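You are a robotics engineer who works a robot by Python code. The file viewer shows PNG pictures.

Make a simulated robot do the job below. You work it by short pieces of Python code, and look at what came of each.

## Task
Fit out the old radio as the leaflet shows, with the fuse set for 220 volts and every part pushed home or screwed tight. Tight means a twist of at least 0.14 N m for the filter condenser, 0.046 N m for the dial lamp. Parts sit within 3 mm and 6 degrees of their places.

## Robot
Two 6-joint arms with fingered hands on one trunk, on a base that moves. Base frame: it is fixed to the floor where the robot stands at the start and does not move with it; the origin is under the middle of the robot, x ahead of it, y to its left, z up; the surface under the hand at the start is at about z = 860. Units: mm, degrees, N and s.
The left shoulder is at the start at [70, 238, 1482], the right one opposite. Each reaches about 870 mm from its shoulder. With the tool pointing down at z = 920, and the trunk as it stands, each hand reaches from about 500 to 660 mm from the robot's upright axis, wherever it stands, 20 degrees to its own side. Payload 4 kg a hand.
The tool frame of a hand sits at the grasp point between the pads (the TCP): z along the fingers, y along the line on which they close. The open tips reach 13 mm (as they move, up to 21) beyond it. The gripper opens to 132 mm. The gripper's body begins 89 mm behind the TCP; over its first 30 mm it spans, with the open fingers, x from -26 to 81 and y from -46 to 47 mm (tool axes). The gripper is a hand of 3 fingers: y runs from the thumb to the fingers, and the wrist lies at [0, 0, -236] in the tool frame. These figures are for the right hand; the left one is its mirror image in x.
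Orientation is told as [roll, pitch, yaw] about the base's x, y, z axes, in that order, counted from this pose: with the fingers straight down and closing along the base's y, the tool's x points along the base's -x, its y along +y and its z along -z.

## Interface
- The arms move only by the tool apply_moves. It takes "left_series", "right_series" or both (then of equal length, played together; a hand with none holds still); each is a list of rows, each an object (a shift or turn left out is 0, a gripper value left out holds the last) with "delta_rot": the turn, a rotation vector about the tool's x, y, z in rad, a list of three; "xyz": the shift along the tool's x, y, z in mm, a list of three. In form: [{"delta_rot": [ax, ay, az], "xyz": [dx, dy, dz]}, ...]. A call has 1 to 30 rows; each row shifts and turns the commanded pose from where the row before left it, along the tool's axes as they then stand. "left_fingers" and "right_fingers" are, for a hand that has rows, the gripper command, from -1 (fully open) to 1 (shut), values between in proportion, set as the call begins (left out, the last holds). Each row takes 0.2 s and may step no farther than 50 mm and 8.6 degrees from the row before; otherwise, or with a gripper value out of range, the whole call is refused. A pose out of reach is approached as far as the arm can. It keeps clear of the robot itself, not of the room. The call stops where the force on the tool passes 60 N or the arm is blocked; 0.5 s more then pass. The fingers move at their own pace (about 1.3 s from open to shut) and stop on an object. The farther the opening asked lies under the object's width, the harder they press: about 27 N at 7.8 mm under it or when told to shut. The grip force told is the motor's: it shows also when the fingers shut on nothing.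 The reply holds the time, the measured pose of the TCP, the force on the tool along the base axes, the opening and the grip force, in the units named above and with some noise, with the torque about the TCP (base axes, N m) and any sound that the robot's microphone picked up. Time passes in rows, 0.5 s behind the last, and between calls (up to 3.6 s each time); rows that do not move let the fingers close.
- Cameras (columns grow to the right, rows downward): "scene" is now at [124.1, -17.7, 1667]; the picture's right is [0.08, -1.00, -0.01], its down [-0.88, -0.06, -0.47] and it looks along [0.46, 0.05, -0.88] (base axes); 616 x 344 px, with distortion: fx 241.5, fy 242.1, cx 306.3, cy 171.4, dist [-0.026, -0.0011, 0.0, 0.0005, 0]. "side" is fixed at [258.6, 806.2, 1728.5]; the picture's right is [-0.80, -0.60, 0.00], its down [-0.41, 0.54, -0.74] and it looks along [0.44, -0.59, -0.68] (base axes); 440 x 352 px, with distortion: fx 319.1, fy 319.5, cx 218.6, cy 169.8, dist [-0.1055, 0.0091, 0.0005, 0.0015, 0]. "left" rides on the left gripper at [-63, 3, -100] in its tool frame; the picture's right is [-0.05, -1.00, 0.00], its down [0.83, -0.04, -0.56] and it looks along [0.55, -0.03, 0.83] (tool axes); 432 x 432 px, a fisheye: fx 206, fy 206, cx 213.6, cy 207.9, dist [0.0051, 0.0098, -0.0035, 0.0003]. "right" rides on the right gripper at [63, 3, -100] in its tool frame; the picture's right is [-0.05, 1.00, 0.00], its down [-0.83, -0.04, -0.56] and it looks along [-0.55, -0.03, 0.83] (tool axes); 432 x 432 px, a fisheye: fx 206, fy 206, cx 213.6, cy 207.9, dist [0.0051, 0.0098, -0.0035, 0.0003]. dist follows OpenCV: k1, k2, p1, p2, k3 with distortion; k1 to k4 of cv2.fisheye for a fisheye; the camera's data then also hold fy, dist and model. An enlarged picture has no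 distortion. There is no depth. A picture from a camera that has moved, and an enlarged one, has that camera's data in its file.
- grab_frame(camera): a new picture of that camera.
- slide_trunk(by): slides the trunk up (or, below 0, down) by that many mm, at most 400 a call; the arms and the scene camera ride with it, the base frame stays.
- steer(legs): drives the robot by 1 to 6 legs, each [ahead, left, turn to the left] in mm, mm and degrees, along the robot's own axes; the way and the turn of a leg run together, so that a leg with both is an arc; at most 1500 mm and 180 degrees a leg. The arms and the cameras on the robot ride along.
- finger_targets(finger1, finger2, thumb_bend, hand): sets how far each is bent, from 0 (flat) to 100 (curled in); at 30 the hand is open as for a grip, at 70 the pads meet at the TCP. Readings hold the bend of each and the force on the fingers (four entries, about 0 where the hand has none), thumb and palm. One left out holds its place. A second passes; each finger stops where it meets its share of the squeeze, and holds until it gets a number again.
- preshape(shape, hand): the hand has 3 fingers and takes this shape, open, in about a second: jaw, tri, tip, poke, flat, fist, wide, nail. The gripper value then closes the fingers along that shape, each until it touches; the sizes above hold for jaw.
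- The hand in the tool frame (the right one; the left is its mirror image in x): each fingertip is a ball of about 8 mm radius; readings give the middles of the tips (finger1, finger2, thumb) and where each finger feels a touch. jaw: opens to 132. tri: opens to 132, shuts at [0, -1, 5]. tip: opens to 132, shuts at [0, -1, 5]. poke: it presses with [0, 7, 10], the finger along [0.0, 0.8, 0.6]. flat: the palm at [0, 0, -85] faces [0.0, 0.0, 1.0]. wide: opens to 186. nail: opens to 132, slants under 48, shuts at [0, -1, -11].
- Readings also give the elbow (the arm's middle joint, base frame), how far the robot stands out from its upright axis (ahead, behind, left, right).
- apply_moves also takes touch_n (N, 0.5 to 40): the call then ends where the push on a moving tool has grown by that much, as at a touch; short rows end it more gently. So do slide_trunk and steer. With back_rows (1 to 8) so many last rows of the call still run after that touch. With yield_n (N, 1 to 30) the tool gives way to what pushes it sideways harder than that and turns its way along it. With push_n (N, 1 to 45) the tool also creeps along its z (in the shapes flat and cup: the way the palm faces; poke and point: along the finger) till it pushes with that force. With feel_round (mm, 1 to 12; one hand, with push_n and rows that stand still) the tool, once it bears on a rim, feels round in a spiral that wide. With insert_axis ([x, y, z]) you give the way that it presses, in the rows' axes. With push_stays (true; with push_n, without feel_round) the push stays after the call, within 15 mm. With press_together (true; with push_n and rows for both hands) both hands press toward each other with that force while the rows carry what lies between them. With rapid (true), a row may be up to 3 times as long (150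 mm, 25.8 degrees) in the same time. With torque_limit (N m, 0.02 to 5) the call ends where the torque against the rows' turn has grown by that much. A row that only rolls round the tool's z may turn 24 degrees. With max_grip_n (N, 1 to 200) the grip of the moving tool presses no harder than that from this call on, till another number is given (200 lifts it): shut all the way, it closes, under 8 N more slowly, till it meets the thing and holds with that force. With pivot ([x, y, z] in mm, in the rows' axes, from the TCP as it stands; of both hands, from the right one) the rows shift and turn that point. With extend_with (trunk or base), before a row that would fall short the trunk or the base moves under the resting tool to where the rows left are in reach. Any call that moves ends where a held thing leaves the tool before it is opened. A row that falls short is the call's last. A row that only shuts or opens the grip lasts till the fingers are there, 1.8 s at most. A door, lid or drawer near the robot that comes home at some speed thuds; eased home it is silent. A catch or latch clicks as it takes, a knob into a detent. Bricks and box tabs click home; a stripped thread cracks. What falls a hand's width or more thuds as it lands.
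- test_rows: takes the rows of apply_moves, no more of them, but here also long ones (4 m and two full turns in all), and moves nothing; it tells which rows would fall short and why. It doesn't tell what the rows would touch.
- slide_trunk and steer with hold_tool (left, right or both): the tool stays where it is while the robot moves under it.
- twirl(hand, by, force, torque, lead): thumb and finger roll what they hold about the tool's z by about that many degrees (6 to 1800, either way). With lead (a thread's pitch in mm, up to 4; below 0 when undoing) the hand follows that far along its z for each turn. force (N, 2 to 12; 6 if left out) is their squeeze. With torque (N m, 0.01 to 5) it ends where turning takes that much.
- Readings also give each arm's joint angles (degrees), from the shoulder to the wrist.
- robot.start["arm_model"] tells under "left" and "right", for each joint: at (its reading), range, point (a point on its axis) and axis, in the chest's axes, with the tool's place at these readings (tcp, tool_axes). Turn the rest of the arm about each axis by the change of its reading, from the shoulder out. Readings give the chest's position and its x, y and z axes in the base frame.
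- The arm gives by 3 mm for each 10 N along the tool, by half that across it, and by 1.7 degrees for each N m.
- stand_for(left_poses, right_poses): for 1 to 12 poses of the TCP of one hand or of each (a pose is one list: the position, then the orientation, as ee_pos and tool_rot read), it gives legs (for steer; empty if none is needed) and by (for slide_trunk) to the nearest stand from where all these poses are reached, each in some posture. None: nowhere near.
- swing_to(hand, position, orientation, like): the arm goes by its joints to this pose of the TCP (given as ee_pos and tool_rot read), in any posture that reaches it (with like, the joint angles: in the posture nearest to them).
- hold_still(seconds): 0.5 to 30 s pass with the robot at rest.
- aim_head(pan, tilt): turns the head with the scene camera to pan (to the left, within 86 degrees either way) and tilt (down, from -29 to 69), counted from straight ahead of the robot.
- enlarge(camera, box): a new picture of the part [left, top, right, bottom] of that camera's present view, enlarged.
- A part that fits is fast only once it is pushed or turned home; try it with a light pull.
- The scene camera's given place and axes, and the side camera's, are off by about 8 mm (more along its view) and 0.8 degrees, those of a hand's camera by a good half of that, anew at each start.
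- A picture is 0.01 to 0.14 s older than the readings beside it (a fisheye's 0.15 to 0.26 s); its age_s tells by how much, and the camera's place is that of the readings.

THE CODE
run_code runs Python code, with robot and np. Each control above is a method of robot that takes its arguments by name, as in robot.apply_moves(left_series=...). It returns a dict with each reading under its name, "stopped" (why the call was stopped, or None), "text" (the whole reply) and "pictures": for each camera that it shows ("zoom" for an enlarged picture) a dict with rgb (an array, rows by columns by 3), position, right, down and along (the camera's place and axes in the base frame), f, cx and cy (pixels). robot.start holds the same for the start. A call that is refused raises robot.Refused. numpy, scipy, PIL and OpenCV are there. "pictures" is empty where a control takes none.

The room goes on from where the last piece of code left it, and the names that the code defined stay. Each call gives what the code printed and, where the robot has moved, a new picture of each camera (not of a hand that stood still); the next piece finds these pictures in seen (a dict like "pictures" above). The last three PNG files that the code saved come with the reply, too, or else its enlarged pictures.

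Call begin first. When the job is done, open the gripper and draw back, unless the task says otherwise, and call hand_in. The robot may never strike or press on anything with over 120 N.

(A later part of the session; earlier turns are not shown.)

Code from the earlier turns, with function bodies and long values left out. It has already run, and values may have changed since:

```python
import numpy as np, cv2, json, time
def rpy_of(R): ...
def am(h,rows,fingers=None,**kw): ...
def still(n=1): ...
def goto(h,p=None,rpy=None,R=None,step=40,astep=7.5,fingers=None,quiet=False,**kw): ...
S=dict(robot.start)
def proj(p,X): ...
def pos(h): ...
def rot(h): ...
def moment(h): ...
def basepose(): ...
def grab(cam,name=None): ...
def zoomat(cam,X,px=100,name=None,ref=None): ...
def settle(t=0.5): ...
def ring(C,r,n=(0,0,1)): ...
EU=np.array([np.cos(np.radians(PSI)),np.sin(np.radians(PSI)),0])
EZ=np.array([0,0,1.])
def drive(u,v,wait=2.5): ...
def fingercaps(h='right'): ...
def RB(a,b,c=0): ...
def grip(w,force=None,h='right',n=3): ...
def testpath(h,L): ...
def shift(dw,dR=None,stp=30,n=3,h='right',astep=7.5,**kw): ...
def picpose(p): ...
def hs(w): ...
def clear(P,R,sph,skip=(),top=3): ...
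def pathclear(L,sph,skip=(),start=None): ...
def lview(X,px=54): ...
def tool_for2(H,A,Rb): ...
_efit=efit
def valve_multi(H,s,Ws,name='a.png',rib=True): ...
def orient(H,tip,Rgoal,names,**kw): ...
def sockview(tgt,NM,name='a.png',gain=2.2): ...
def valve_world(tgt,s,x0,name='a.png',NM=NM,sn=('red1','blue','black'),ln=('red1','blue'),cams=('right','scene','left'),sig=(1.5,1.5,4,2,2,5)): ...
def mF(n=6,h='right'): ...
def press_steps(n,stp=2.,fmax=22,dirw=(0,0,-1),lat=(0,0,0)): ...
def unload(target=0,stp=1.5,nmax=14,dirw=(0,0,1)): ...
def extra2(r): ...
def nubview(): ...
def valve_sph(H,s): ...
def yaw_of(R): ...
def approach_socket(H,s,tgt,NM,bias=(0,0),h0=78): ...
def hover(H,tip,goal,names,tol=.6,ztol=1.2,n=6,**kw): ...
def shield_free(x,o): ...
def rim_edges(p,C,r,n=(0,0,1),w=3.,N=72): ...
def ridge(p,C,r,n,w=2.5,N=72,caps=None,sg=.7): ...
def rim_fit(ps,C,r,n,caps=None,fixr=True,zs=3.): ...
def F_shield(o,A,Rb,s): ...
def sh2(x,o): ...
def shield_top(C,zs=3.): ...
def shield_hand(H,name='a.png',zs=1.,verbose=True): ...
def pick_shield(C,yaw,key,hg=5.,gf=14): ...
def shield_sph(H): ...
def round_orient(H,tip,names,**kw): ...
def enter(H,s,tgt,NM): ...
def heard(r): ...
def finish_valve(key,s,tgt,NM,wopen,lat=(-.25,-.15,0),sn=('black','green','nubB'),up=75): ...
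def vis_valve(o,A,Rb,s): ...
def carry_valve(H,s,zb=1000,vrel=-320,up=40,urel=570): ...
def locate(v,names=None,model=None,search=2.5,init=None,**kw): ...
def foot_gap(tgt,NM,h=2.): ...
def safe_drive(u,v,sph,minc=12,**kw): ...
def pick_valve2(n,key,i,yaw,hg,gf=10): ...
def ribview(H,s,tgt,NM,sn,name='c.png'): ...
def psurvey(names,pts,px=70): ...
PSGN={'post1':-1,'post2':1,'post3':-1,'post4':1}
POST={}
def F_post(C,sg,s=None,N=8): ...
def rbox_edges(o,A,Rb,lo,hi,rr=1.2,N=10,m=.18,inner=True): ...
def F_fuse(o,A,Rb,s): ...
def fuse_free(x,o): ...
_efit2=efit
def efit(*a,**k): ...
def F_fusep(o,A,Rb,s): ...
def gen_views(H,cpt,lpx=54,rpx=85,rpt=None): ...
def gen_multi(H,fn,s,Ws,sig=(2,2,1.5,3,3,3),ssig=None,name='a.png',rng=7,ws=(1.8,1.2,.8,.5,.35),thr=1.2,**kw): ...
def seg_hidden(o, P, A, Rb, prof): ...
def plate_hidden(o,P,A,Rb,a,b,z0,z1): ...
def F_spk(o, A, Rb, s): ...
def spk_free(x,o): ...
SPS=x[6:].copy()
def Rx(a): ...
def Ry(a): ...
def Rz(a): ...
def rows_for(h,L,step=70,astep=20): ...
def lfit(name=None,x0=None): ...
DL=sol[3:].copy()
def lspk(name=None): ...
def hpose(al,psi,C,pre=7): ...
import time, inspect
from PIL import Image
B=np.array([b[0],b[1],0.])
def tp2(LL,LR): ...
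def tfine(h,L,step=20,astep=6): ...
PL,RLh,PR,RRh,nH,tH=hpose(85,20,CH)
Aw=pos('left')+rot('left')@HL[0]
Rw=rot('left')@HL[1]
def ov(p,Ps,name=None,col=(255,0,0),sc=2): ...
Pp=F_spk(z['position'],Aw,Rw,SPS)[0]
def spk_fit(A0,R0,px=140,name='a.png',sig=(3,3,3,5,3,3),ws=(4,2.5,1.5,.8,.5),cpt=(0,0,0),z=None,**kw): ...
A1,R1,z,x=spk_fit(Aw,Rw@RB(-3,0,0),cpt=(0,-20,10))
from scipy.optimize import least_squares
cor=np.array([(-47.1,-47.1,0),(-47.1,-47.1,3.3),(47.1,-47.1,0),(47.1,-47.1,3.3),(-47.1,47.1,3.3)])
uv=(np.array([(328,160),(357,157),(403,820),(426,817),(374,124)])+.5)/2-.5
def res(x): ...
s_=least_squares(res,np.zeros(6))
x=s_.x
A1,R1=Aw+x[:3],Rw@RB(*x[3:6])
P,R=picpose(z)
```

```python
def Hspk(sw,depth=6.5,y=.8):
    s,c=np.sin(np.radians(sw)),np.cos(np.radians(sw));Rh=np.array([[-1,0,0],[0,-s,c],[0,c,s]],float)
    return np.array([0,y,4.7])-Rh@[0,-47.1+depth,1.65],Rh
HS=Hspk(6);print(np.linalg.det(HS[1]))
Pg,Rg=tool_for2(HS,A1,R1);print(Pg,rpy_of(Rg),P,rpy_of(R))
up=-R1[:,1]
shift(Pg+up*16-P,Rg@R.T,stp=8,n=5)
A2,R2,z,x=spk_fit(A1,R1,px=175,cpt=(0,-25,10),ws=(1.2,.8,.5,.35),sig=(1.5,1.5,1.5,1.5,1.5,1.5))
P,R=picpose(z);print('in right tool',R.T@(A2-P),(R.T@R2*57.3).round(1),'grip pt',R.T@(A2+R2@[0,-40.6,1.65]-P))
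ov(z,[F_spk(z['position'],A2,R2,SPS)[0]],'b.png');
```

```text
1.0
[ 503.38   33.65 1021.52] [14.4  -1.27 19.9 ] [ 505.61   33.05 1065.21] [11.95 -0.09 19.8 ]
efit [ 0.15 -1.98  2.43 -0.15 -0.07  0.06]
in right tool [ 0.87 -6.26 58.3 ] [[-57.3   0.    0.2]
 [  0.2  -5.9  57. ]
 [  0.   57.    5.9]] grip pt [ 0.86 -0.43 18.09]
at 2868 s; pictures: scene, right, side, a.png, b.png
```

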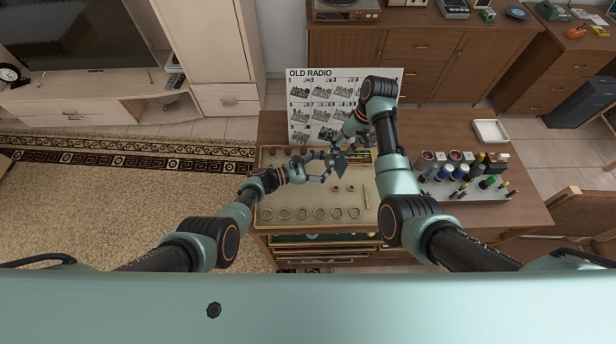

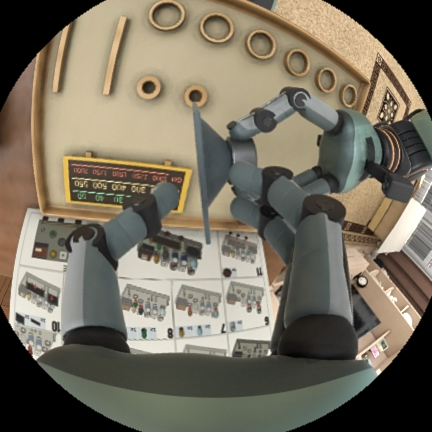

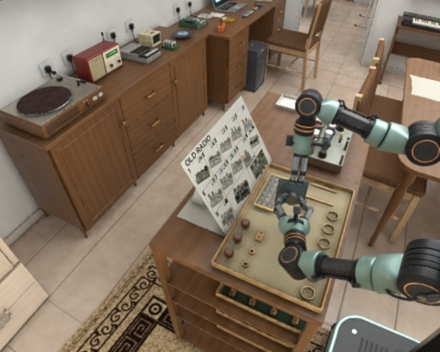

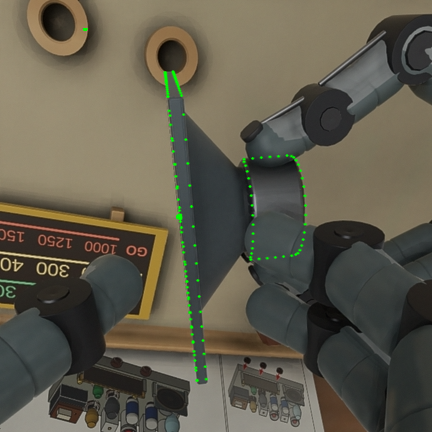

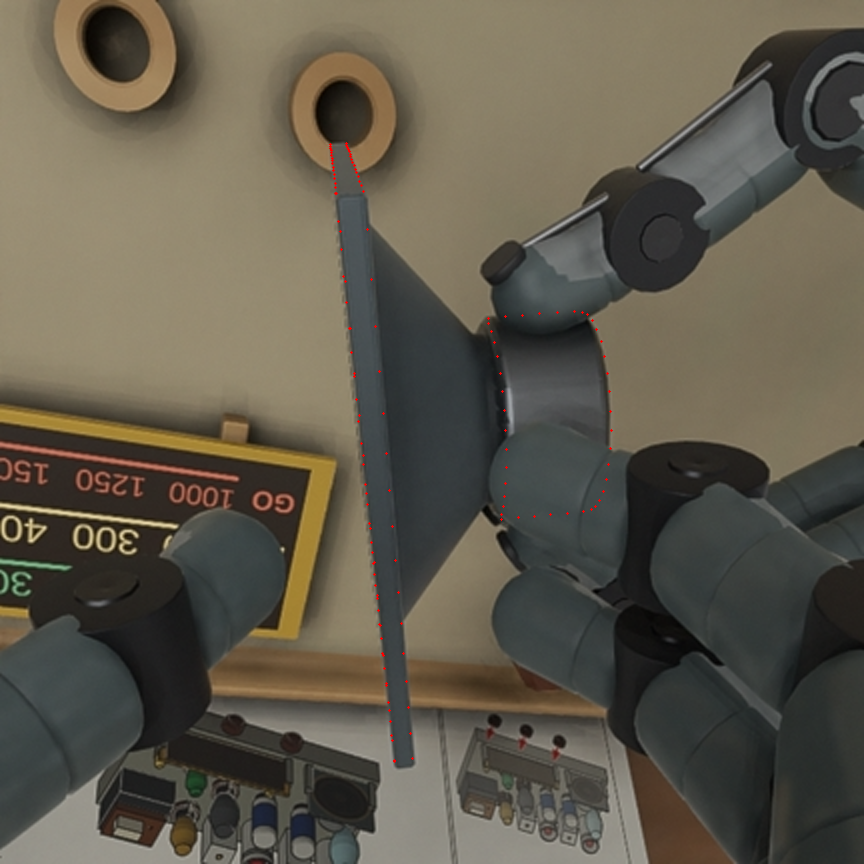

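```python
Pg,Rg=tool_for2(HS,A2,R2);F0=mF(4);FL0=mF(4,'left')
shift((Pg-P)*.95,stp=3,n=5)
A3,R3,z,x=spk_fit(A2,R2,px=205,cpt=(0,-28,10),ws=(1.2,.8,.5,.35),sig=(1.5,1.5,1.5,1.5,1.5,1.5))
P,R=picpose(z);print('in right tool',R.T@(A3-P),(R.T@R3*57.3).round(1),'grip pt',R.T@(A3+R3@[0,-40.6,1.65]-P))
print(F0,mF(4),FL0,mF(4,'left'))
ov(z,[F_spk(z['position'],A3,R3,SPS)[0]],'b.png');
l=zoomat('left',A3+R3@[0,-45,10],130,'c.png')
```

```text
efit [-0.77 -0.91  3.72  0.07 -0.11 -0.68]
in right tool [ 1.15 -5.44 42.76] [[-57.3  -0.7   0.4]
 [  0.5  -5.8  57. ]
 [ -0.6  57.    5.8]] grip pt [1.64 0.3  2.54]
[ 0.19 -0.11  0.09] [ 0.19 -0.27 -0.29] [ 0.23 -0.11 -2.8 ] [-0.23 -0.21 -2.23]
at 2874 s; pictures: scene, right, side, a.png, b.png, c.png
```

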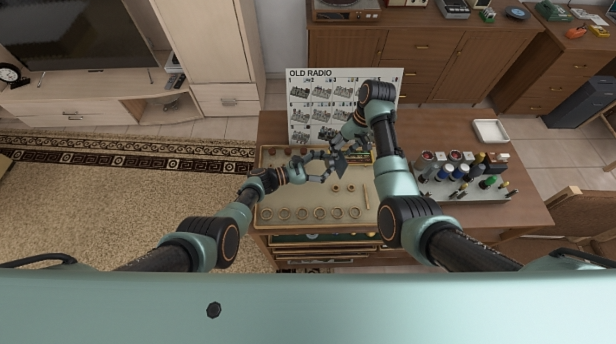

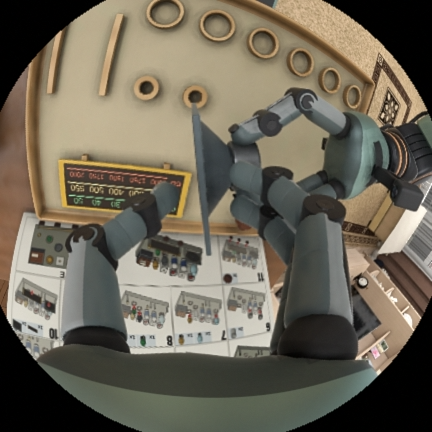

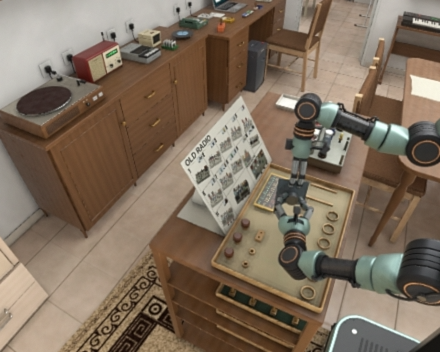

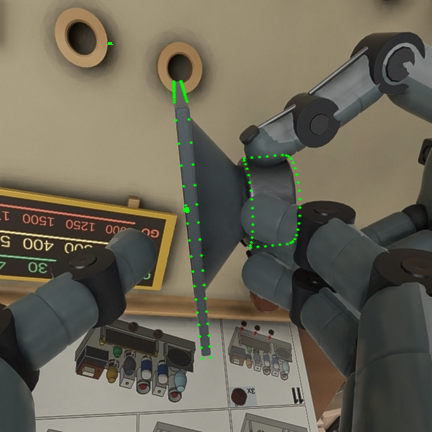

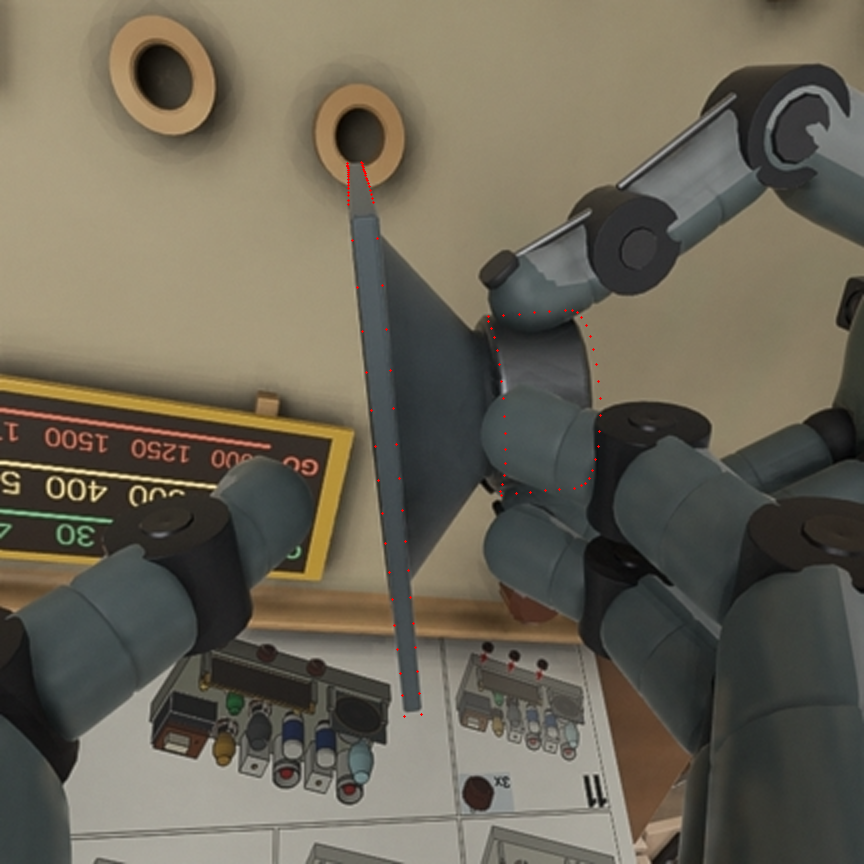

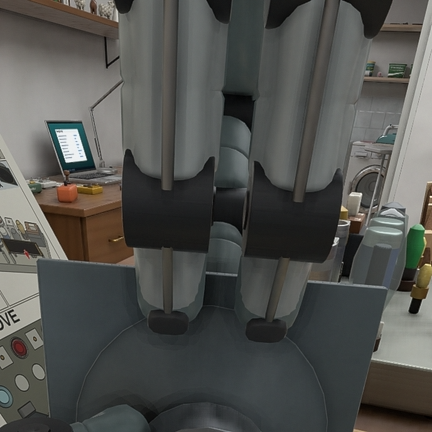

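```python
cor=np.array([(-47.1,-47.1,0),(-47.1,-47.1,3.3),(47.1,-47.1,0),(47.1,-47.1,3.3),(-47.1,47.1,3.3),(-47.1,47.1,0)])
uv=(np.array([(352,218),(378,216),(404,712),(421,711),(362,162),(349,163)])+.5)/2-.5
def res(x):
    Rb=R1@RB(*x[3:6]);return np.r_[(proj(z,A1+x[:3]+cor@Rb.T)-uv).ravel(),x[:3]/4,x[3:]/2]
s_=least_squares(res,np.zeros(6));x=s_.x;print(x.round(2),s_.fun.round(1))
A3,R3=A1+x[:3],R1@RB(*x[3:6]);print('in right tool',R.T@(A3-P),(R.T@R3*57.3).round(1),'grip pt',R.T@(A3+R3@[0,-40.6,1.65]-P))
# left view: top corners and ball outlines
ft=np.array(S['right_fingertips'])@R.T+P
l2=dict(l);l2['position']=l['position']+rot('left')@DL
tc=np.array([A3+R3@[-47.1,-47.1,3.3],A3+R3@[47.1,-47.1,3.3]])
print(proj(l2,tc),proj(l2,ft))
ov(l2,[F_spk(l2['position'],A3,R3,SPS)[0],np.vstack([ring(f,8,f-l2['position']) for f in ft[:2]])],'a.png');
```

```text
[ 0.28 -1.49  0.55 -0.12  0.01  0.15] [ 0.3 -0.  -0.3  0.   0.3  0.2 -0.3 -0.2  0.1  0.  -0.1 -0.   0.1 -0.4  0.1 -0.1  0.   0.1]
in right tool [-0.05 -5.83 48.46] [[-57.3   0.1   0.2]
 [  0.2  -5.8  57. ]
 [  0.1  57.    5.8]] grip pt [-0.12 -0.05  8.24]
[[384.08 296.96]
 [ 30.66 268.31]] [[266.14 300.49]
 [161.03 290.86]
 [205.84 291.07]]
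at 2874 s; pictures: a.png
```

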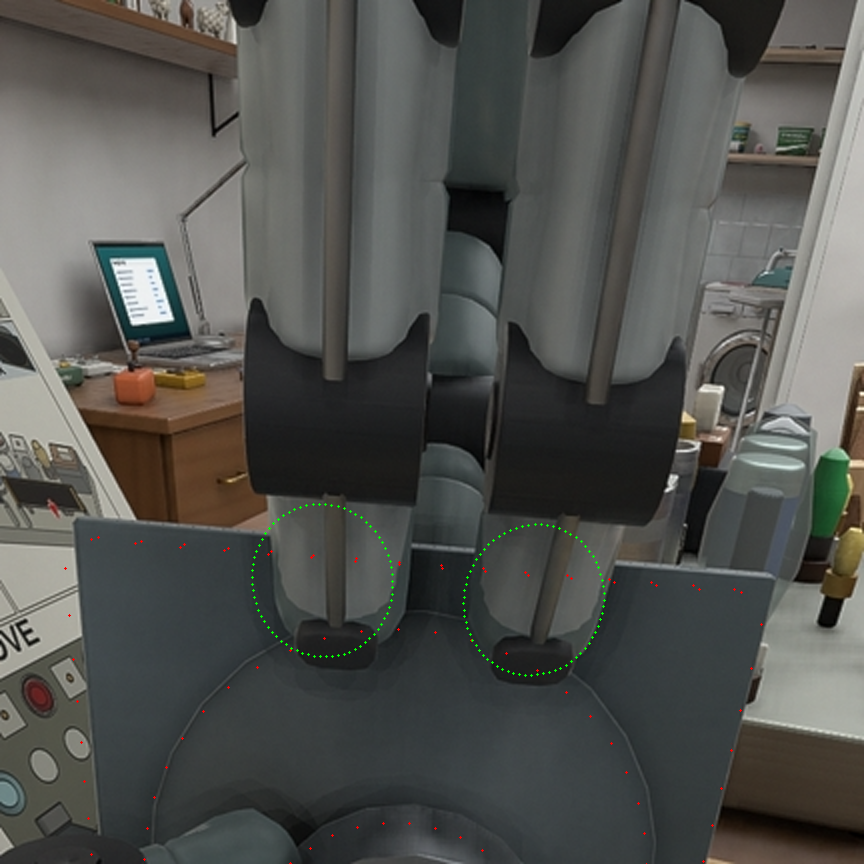

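```python
p0=pos('right');shift(R3[:,1]*2.4+R@[0,-.6,0],stp=1.2,n=5);print(pos('right')-p0)
r=grip(12,8,n=8);print(S['right_width'],mF(4),mF(4,'left'))
r=grip(None,8,n=16);print(S['right_width'],S['right_finger forces'],S['right_fingertips'],mF(4),mF(4,'left'))
z=zoomat('right',A3+R3@[0,-40,5],120,'a.png');l=zoomat('left',A3+R3@[0,-45,10],130,'c.png')
```

```text
[-0.48  0.17 -2.4 ]
11.2 [ 0.1  -0.08 -0.1 ] [ 0.13  0.05 -2.7 ]
1.4 [3.6, 3.5, 0.1, 0.0, 6.1, 0.0] [[12.1, 7.9, 5.1], [-12.2, 7.3, 4.9], [0.0, -8.2, 4.1]] [-0.44  0.71  0.18] [ 0.75 -0.56 -2.75]
at 2885 s; pictures: scene, right, side, a.png, c.png
```

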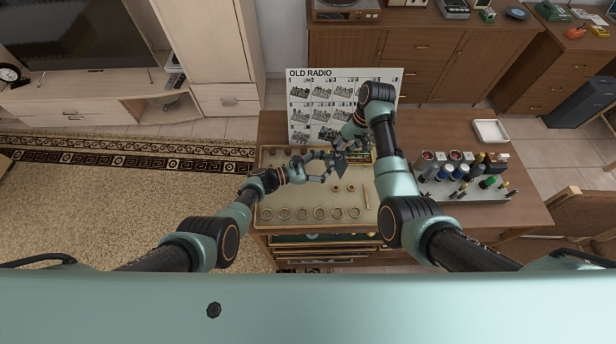

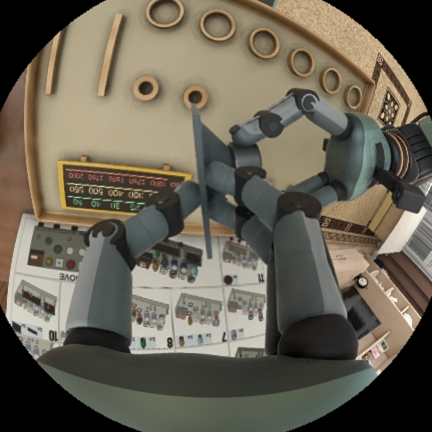

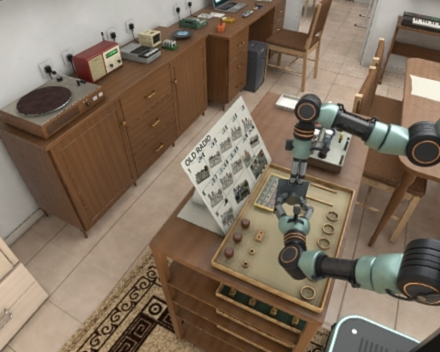

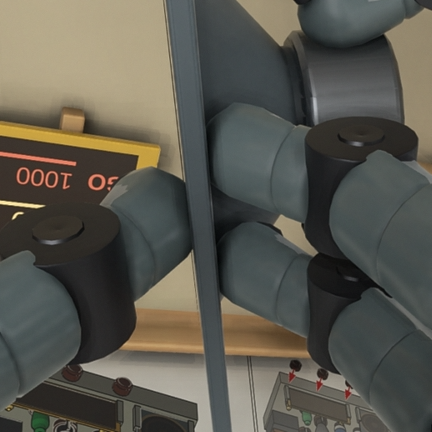

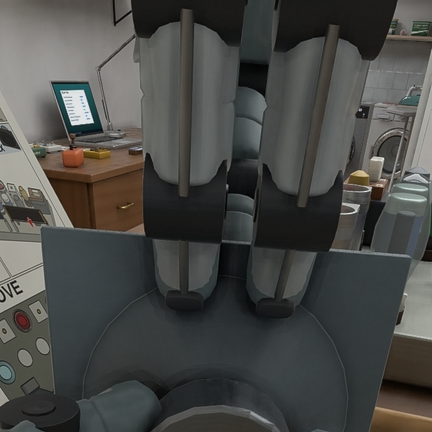

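```python
r=grip(None,30,n=12);print(S['right_width'],S['right_gripper_force'],S['right_finger forces'],S['right_fingertips'],mF(4),mF(4,'left'))
z0=zoomat('right',A3+R3@[0,-28,10],205)
r=grip(38,None,h='left',n=8);print(S['left_width'],S['left_finger forces'],S['right_width'],S['right_finger forces'],mF(4),mF(4,'left'),moment('right'));extra2(r)
z=zoomat('right',A3+R3@[0,-28,10],205)
Image.fromarray(np.hstack([z0['rgb'],z['rgb']])).resize((1728,864)).save('a.png');l=zoomat('left',A3+R3@[0,-25,10],170,'c.png')
```

```text
1.4 27.3 [12.0, 12.4, 0.1, 0.0, 21.2, 0.0] [[12.1, 7.9, 5.1], [-12.2, 7.3, 4.9], [0.2, -7.7, 2.7]] [-0.87  1.31  2.15] [ 1.06 -1.3  -4.47]
36.9 [0.0, 0.3, 0.1, 0.0, 0.0, 0.0] 1.9 [11.8, 11.9, 0.1, 0.0, 23.5, 0.0] [-0.31  0.03 -0.03] [ 0.25  0.05 -0.2 ] [-0.06  0.02 -0.02]
at 2895 s; pictures: scene, left, side, a.png, c.png
```

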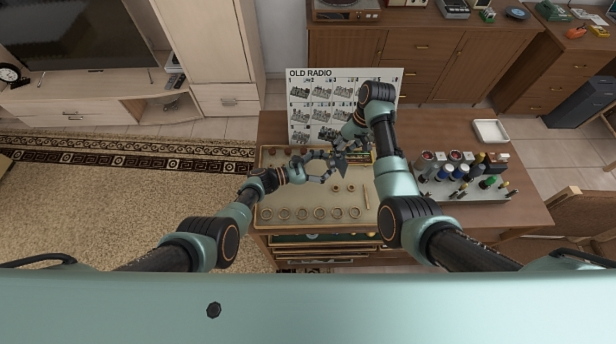

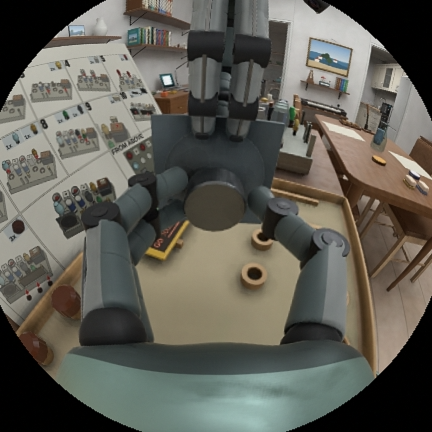

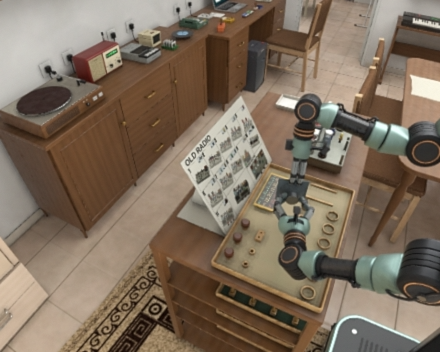

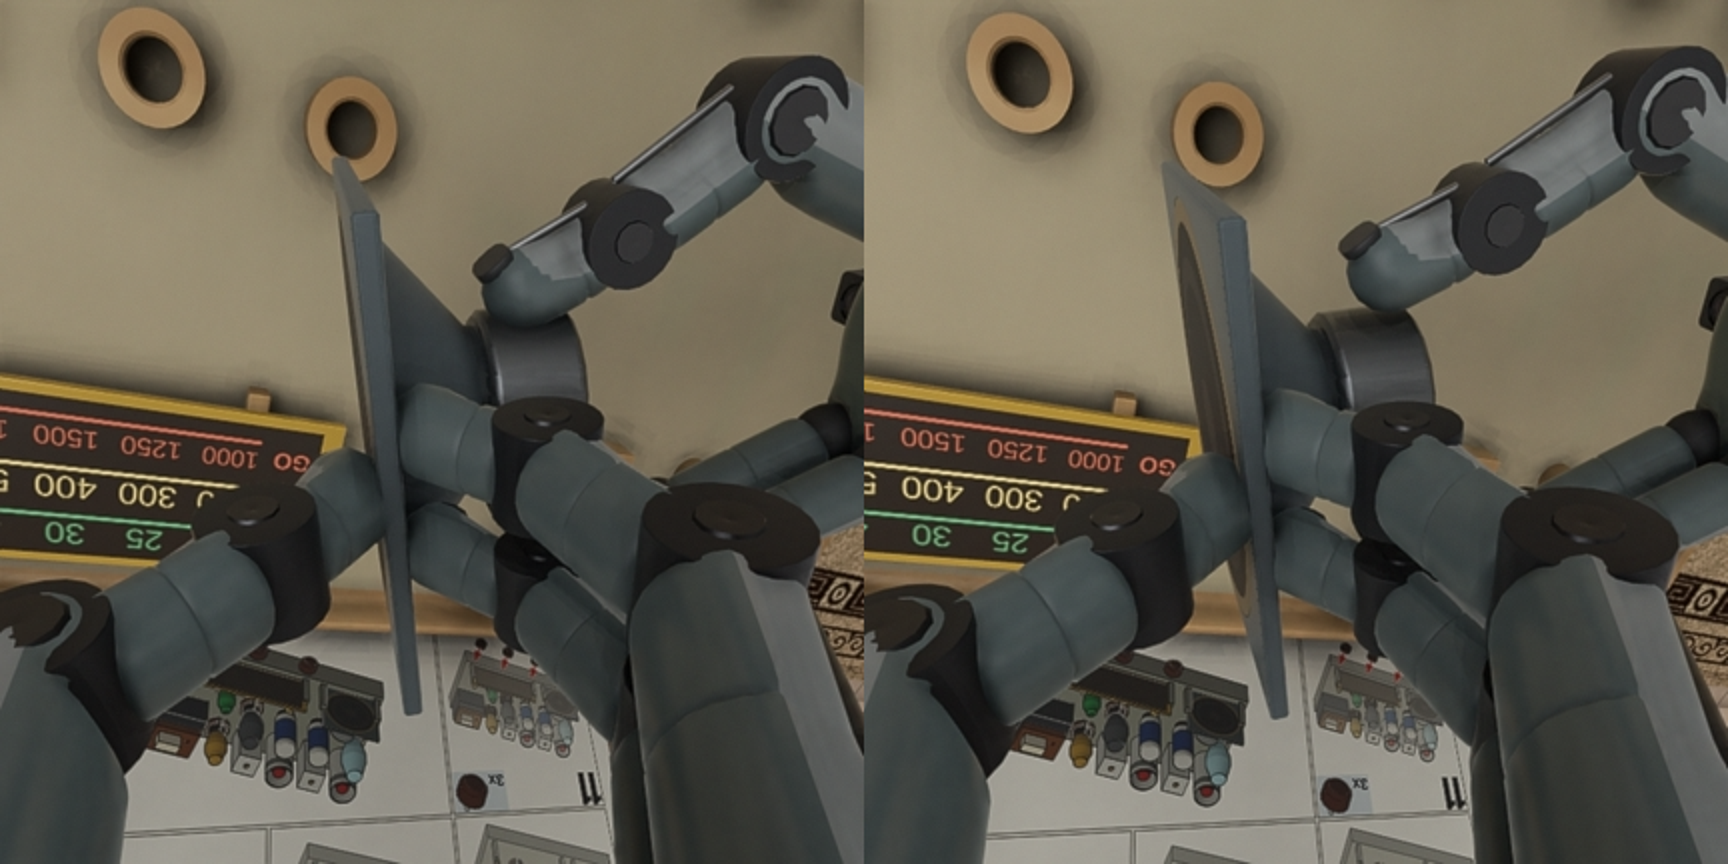

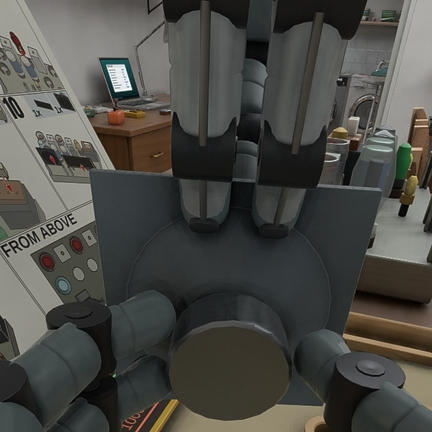

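```python
def spk_pnp(z,uv2,cor,A0,R0,sc=2,sp=6,sa=15):
    uv=(np.array(uv2,float)+.5)/sc-.5;cor=np.array(cor,float)
    def res(x):
        Rb=R0@RB(*x[3:6]);return np.r_[(proj(z,A0+x[:3]+cor@Rb.T)-uv).ravel(),x[:3]/sp,x[3:]/sa]
    s_=least_squares(res,np.zeros(6));x=s_.x;print('pnp',x.round(2),s_.fun[:-6].round(1))
    return A0+x[:3],R0@RB(*x[3:6])
def intool(z,A,Rb):
    P,R=picpose(z);H=(R.T@(A-P),R.T@Rb);print('in tool',H[0].round(2),'swing',np.degrees(np.arctan2(-H[1][1,1],H[1][2,1])).round(1),'x axis',(H[1][:,0]*57.3).round(1),'grip pt',(H[0]+H[1]@[0,-40.6,1.65]).round(1));return H
A4,R4=spk_pnp(z,[(356,220),(382,217),(406,718),(423,716),(299,163)],[cor[0],cor[1],cor[2],cor[3],cor[5]],A3,R3);H4=intool(z,A4,R4)
print(mF(8),mF(8,'left'),moment('right'))
robot.hold_still(seconds=5)
r=am('right',still(5));print(r['text'][:900])
z=zoomat('right',A3+R3@[0,-28,10],205)
ov(z,[F_spk(z['position'],A4,R4,SPS)[0]],'a.png');print('plate normal W',R4[:,2])
```

```text
pnp [ 1.1  -5.15  1.19 -7.06 -0.31  0.42] [ 0.3 -0.1 -0.3  0.1  0.4  0.3 -0.3 -0.3  0.1 -0. ]
in tool [ 0.   -9.49 45.12] swing 12.9 x axis [-57.3   0.4   0.5] grip pt [-0.3  1.2  5.9]
[-0.29 -0.13  0.06] [0.3  0.11 0.13] [-0.04  0.01  0.01]
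t: 2904.1
left_ee_pos: [472.0, 144.1, 984.3]
left_tool_rot: [-0.8, -84.9, -60.8]
left_force: [-0.6, 0.2, 0.6]
left_mean force: [0.18, 0.17, 0.26]
left_moment: [0.02, 0.01, -0.02]
left_width: 36.9
left_gripper_force: 0.0
left_shape: jaw
left_bend: [59.0, 58.0, 59.0]
left_finger forces: [0.0, 0.2, 0.0, 0.0, 0.0, 0.1]
left_fingertips: [[-12.6, 25.6, 4.5], [12.8, 27.2, 4.9], [-0.3, -27.4, 4.8]]
left_joint angles: [24.8, -8.5, 0.0, 29.7, 93.9, -63.5, -36.9]
left_elbow: [115.5, 355.5, 1205.5]
right_ee_pos: [492.1, 104.2, 1023.3]
right_tool_rot: [14.0, -1.2, 28.0]
right_force: [-1.2, 1.0, -0.2]
right_mean force: [0.03, -0.34, -0.02]
right_moment: [-0.01, 0.01, -0.01]
right_width: 1.9
right_gripper_force: 26.5
right_shape: tip
right_bend: [71.0, 70.0, 70.0]
right_finger forces: [12.1, 12.0, 0.0, 0.0, 24.2, 0.0]
right_fingertips: [[11.8, 7.2, 4.5], [-11.7, 6.8, 5.1], [0.2, -7.7, 2.7]]
right_touch
plate normal W [-0.35  0.94  0.02]
at 2904 s; pictures: scene, side, a.png
```

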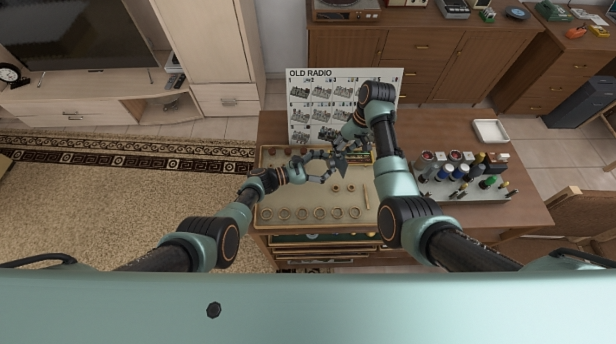

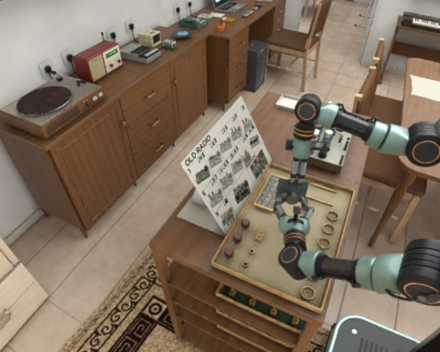

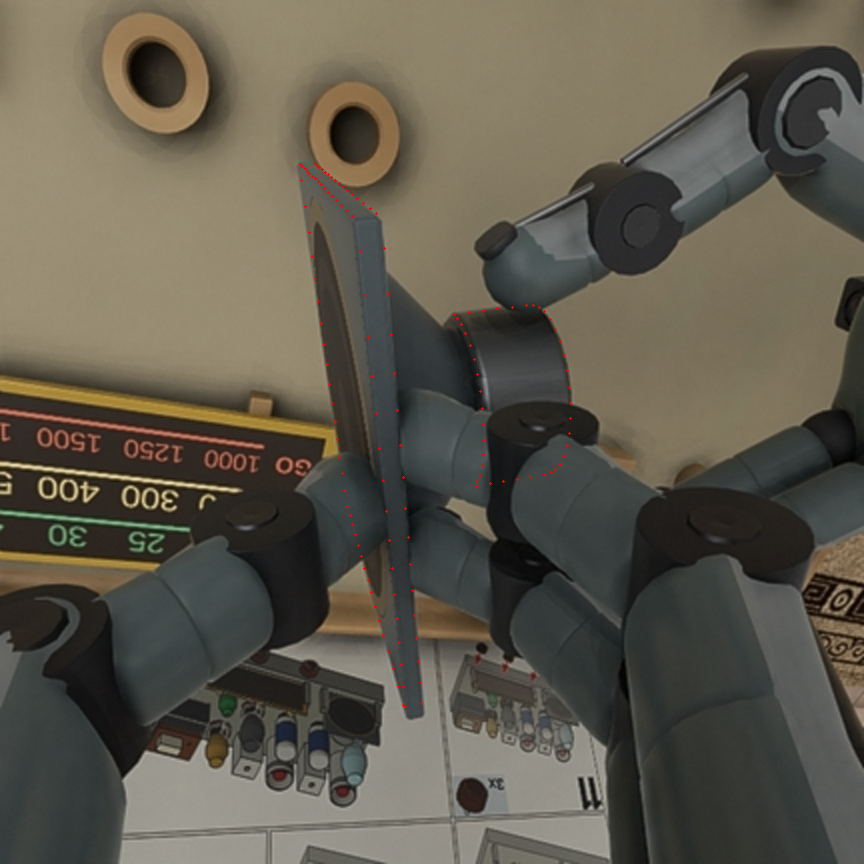

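```python
r=grip(62,None,h='left',n=6)
print(tfine('left',[(pos('left')+nH*90,rot('left'))]))
r=shift(nH*90,stp=10,n=3,h='left')
print(pos('left'),rpy_of(rot('left')),mF(6),S['right_width'])
z=zoomat('right',A3+R3@[0,-28,10],205)
ov(z,[F_spk(z['position'],A4,R4,SPS)[0]],'a.png');
```

```text
every row is in reach
[455.84 159.06 990.5 ] [ -1.3 -85.  -68.6] [ 0.16 -0.11 -0.2 ] 1.5
at 2910 s; pictures: scene, left, side, a.png
```

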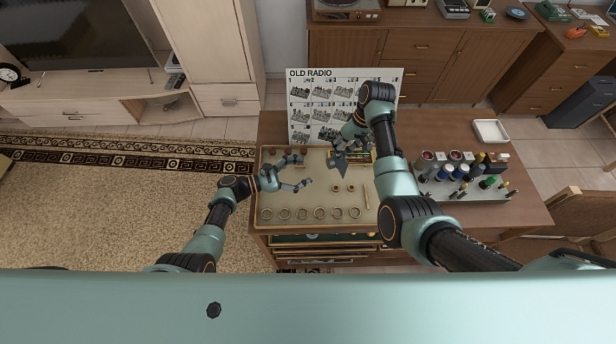

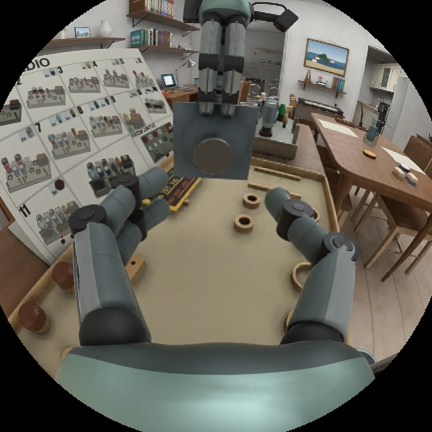

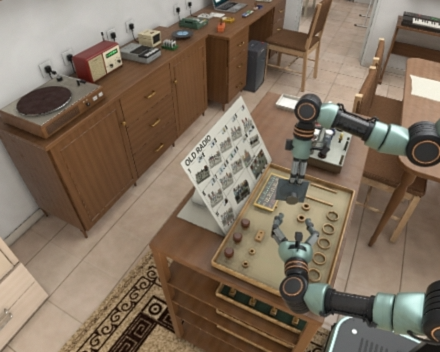

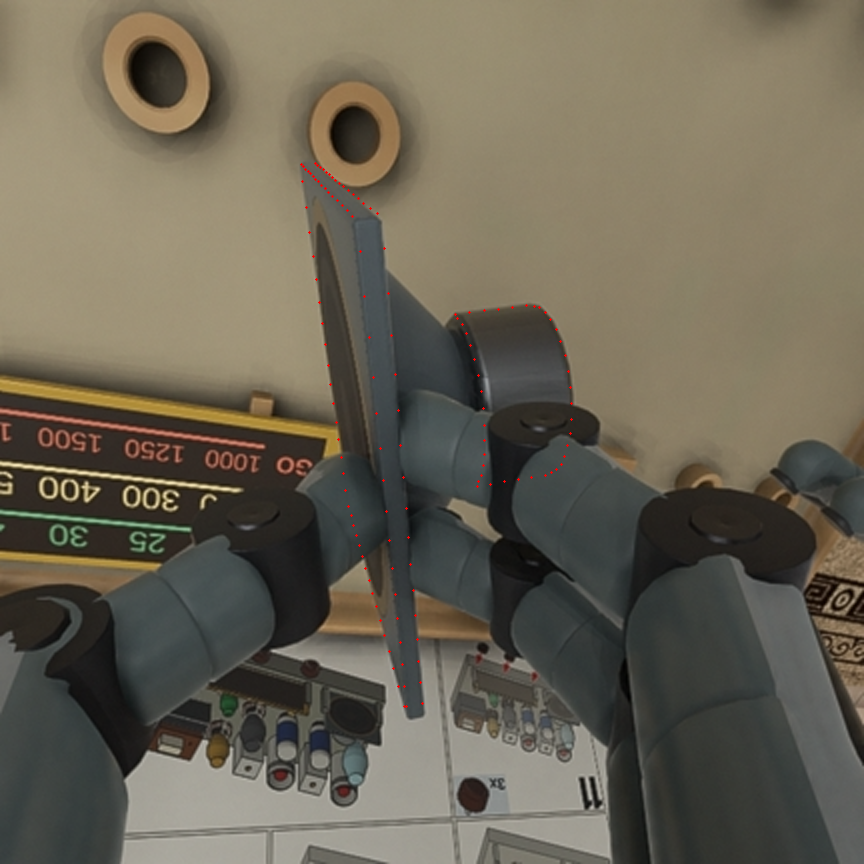

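```python
HS=H4
# goal body frame: x along the edge, y down, z toward +u
RSg=np.stack([np.cross(-EZ,EU),-EZ,EU],1);print(np.linalg.det(RSg))
mid12=(POST['post1']+POST['post2'])/2;print(mid12,(POST['post1']-POST['post2'])@EU)
Afin=np.array([mid12[0],mid12[1],905+47.1])-EU*1.65
Pf,Rf=tool_for2(HS,Afin,RSg);print(Pf,rpy_of(Rf))
Rn=rot('right');p=pos('right')
for c in [(520,-200,1062),(550,-200,1062),(520,-160,1062),(490,-200,1062),(550,-120,1062)]:
    L=[(B+[560,-130,1035],Rz(-54)@Rn),(B+c,Rf),(B+c+[0,0,-66],Rf),(B+c+[0,0,25],Rf)]
    print(c,testpath('right',L)[:150])
```

```text
1.0
[ 396.29 -310.35  954.66] 0.08662820418007876
[ 393.84 -310.08  998.2 ] [ 12.87  -0.42 -89.02]
(520, -200, 1062) every row is in reach
(550, -200, 1062) every row is in reach
(520, -160, 1062) right hand would fall short: row 4, 5, 6, 7, 8, 9 (row 4: the arm would meet the robot's body; short by 10.0 mm and 9.0 degrees; no clear posture reac
(490, -200, 1062) every row is in reach
(550, -120, 1062) right hand would fall short: row 4, 5, 6, 7, 8, 9 (row 4: the arm would meet the robot's body; short by 7.0 mm and 12.0 degrees; no clear posture reac
at 2910 s; pictures: scene, side
```

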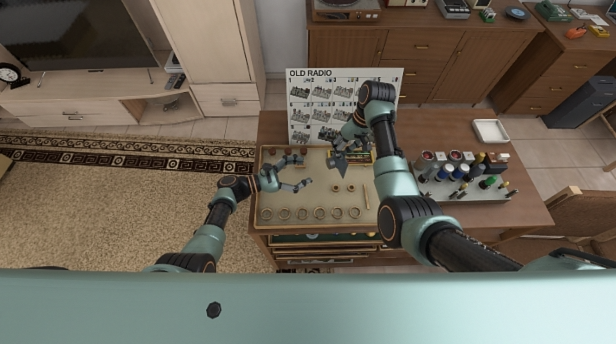

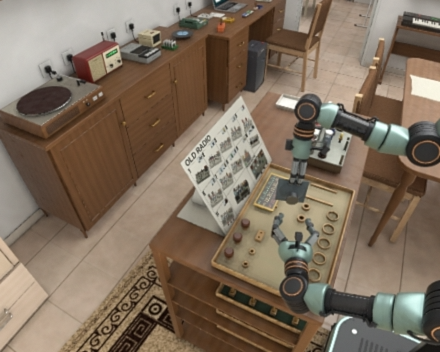

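```python
L=[(B+[555,-190,1040],Rz(-10)@Rn),(B+[520,-215,1066],Rf)]
t_=testpath('right',L);print(t_)
assert 'every' in t_
goto('right',L[0][0],R=L[0][1],step=8,astep=3);goto('right',L[1][0],R=L[1][1],step=6,astep=3.6);settle(1)
def spk_inhand(H,name='a.png',px=205,ws=(1.0,.7,.5,.35),sig=(.5,.7,.5,2,.5,.5)):
    P,R=picpose(grab('right'));z=zoomat('right',P+R@(H[0]+H[1]@[0,-28,10]),px);P,R=picpose(z)
    A0,R0=P+R@H[0],R@H[1];piv=np.array([0,-41.,1.65])
    def pose(x):
        Rb=R0@RB(*x[3:6]);return A0+R0@piv-Rb@piv+x[:3],Rb
    x=efit([z],lambda x,o:F_spk(o,*pose(x),SPS),[0]*6,list(sig),ws=ws,caps=fingercaps(),thr=1.2)
    A,Rb=pose(x);ov(z,[F_spk(z['position'],A0,R0,SPS)[0],F_spk(z['position'],A,Rb,SPS)[0]],name);return intool(z,A,Rb)
H5=spk_inhand(HS)
```

```text
every row is in reach
right t 2912.7 pos [ 492.6  -45.3 1039.8] rot [14.3 -1.3  9.8] F [ 0.5 -0.6 -2.8] M [-0.05  0.02  0.02] w 1.4 g 26.7 stop None
right t 2918.6 pos [ 456.1  -68.4 1066.4] rot [ 12.7  -0.8 -89. ] F [ 0.1 -0.  -3. ] M [ 0.02  0.07 -0.01] w 1.1 g 27.8 stop None
efit [-0.78  0.38  1.09  0.4  -0.13  0.04]
in tool [ 0.42 -9.72 43.96] swing 12.5 x axis [-57.3   0.5   0.6] grip pt [0.1 0.7 4.7]
at 2920 s; pictures: scene, right, side, a.png
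```

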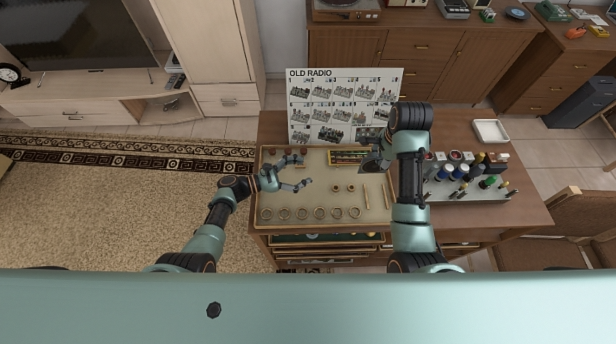

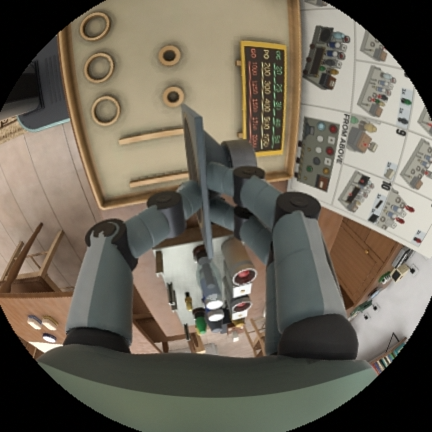

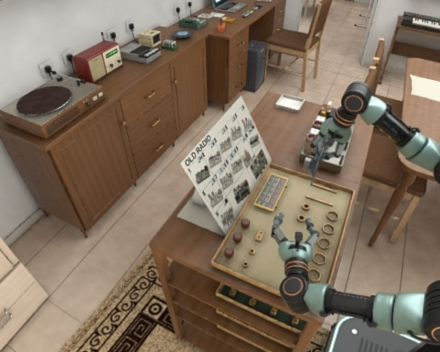

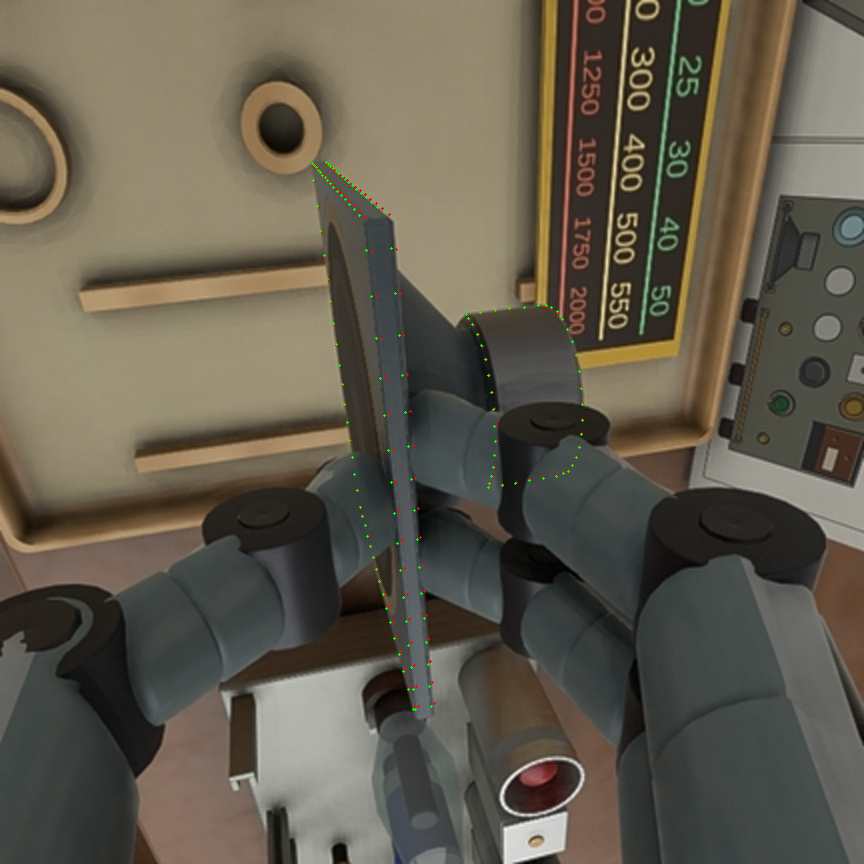

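```python
h_=hs(3);print(type(h_),np.shape(h_),h_[:2])
def spk_sph(H):
    L=[]
    for x in np.linspace(-45,45,10):
        for y in np.linspace(-45,45,10): L.append([x,y,1.65,2.5])
    L+=[[0,0,35,21.5],[0,0,12,12]]+[[26*np.cos(a),26*np.sin(a),9,5] for a in np.arange(0,6.28,.5)]
    L=np.array(L);return np.c_[L[:,:3]@H[1].T+H[0],L[:,3]]
sph=np.vstack([np.array(h_),spk_sph(HS)])
p=pos('right');b=basepose();R=rot('right')
p1=p+[-151-b[0],0,0];p2=p1+[0,-95-b[1],0]
print(pathclear([(p1,R),(p2,R)],sph),p2)
print(clear(Pf,Rf,sph,top=6))
```

```text
<class 'numpy.ndarray'> (65, 4) [[12.   9.5  5.   8. ]
 [12.  12.3  2.2  8.3]]
[('post1', 24.4), ('post2', 26.2), ('vn_blue', 32.0)] [ 367.23 -308.34 1064.9 ]
[('post1', -5.9), ('post2', -5.9), ('chassis', -0.4), ('v_blue', 9.8), ('condA', 13.9), ('vn_blue', 14.4)]
at 2920 s; pictures: none, as the robot has not moved
```

```python
drive(-151,b[1]);drive(-151,-95)
b=basepose();B=np.array([b[0],b[1],0.]);print(pos('right'),rpy_of(rot('right')),pos('left'),S['right_width'])
H5=spk_inhand(HS)
l=lview(mid12+[0,0,20],110);ov(dict(l,position=l['position']+rot('left')@DL),[F_post(POST[n],PSGN[n])[0] for n in('post1','post2')]+[F_spk(l['position'],pos('right')+rot('right')@HS[0],rot('right')@HS[1],SPS)[0]],'b.png');
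```

```text
base [-152.83  153.57    0.3 ]
base [-147.47 -104.81   -0.2 ]
[ 367.66 -324.17 1065.1 ] [ 12.8  -0.6 -89.4] [367.65 -96.99 992.  ] 0.9
efit [-0.38 -0.01  0.05  0.14  0.17  0.01]
in tool [ 0.01 -9.75 45.02] swing 12.7 x axis [-57.3   0.3   0.5] grip pt [-0.3  0.8  5.8]
at 2929 s; pictures: scene, right, left, side, a.png, b.png
```

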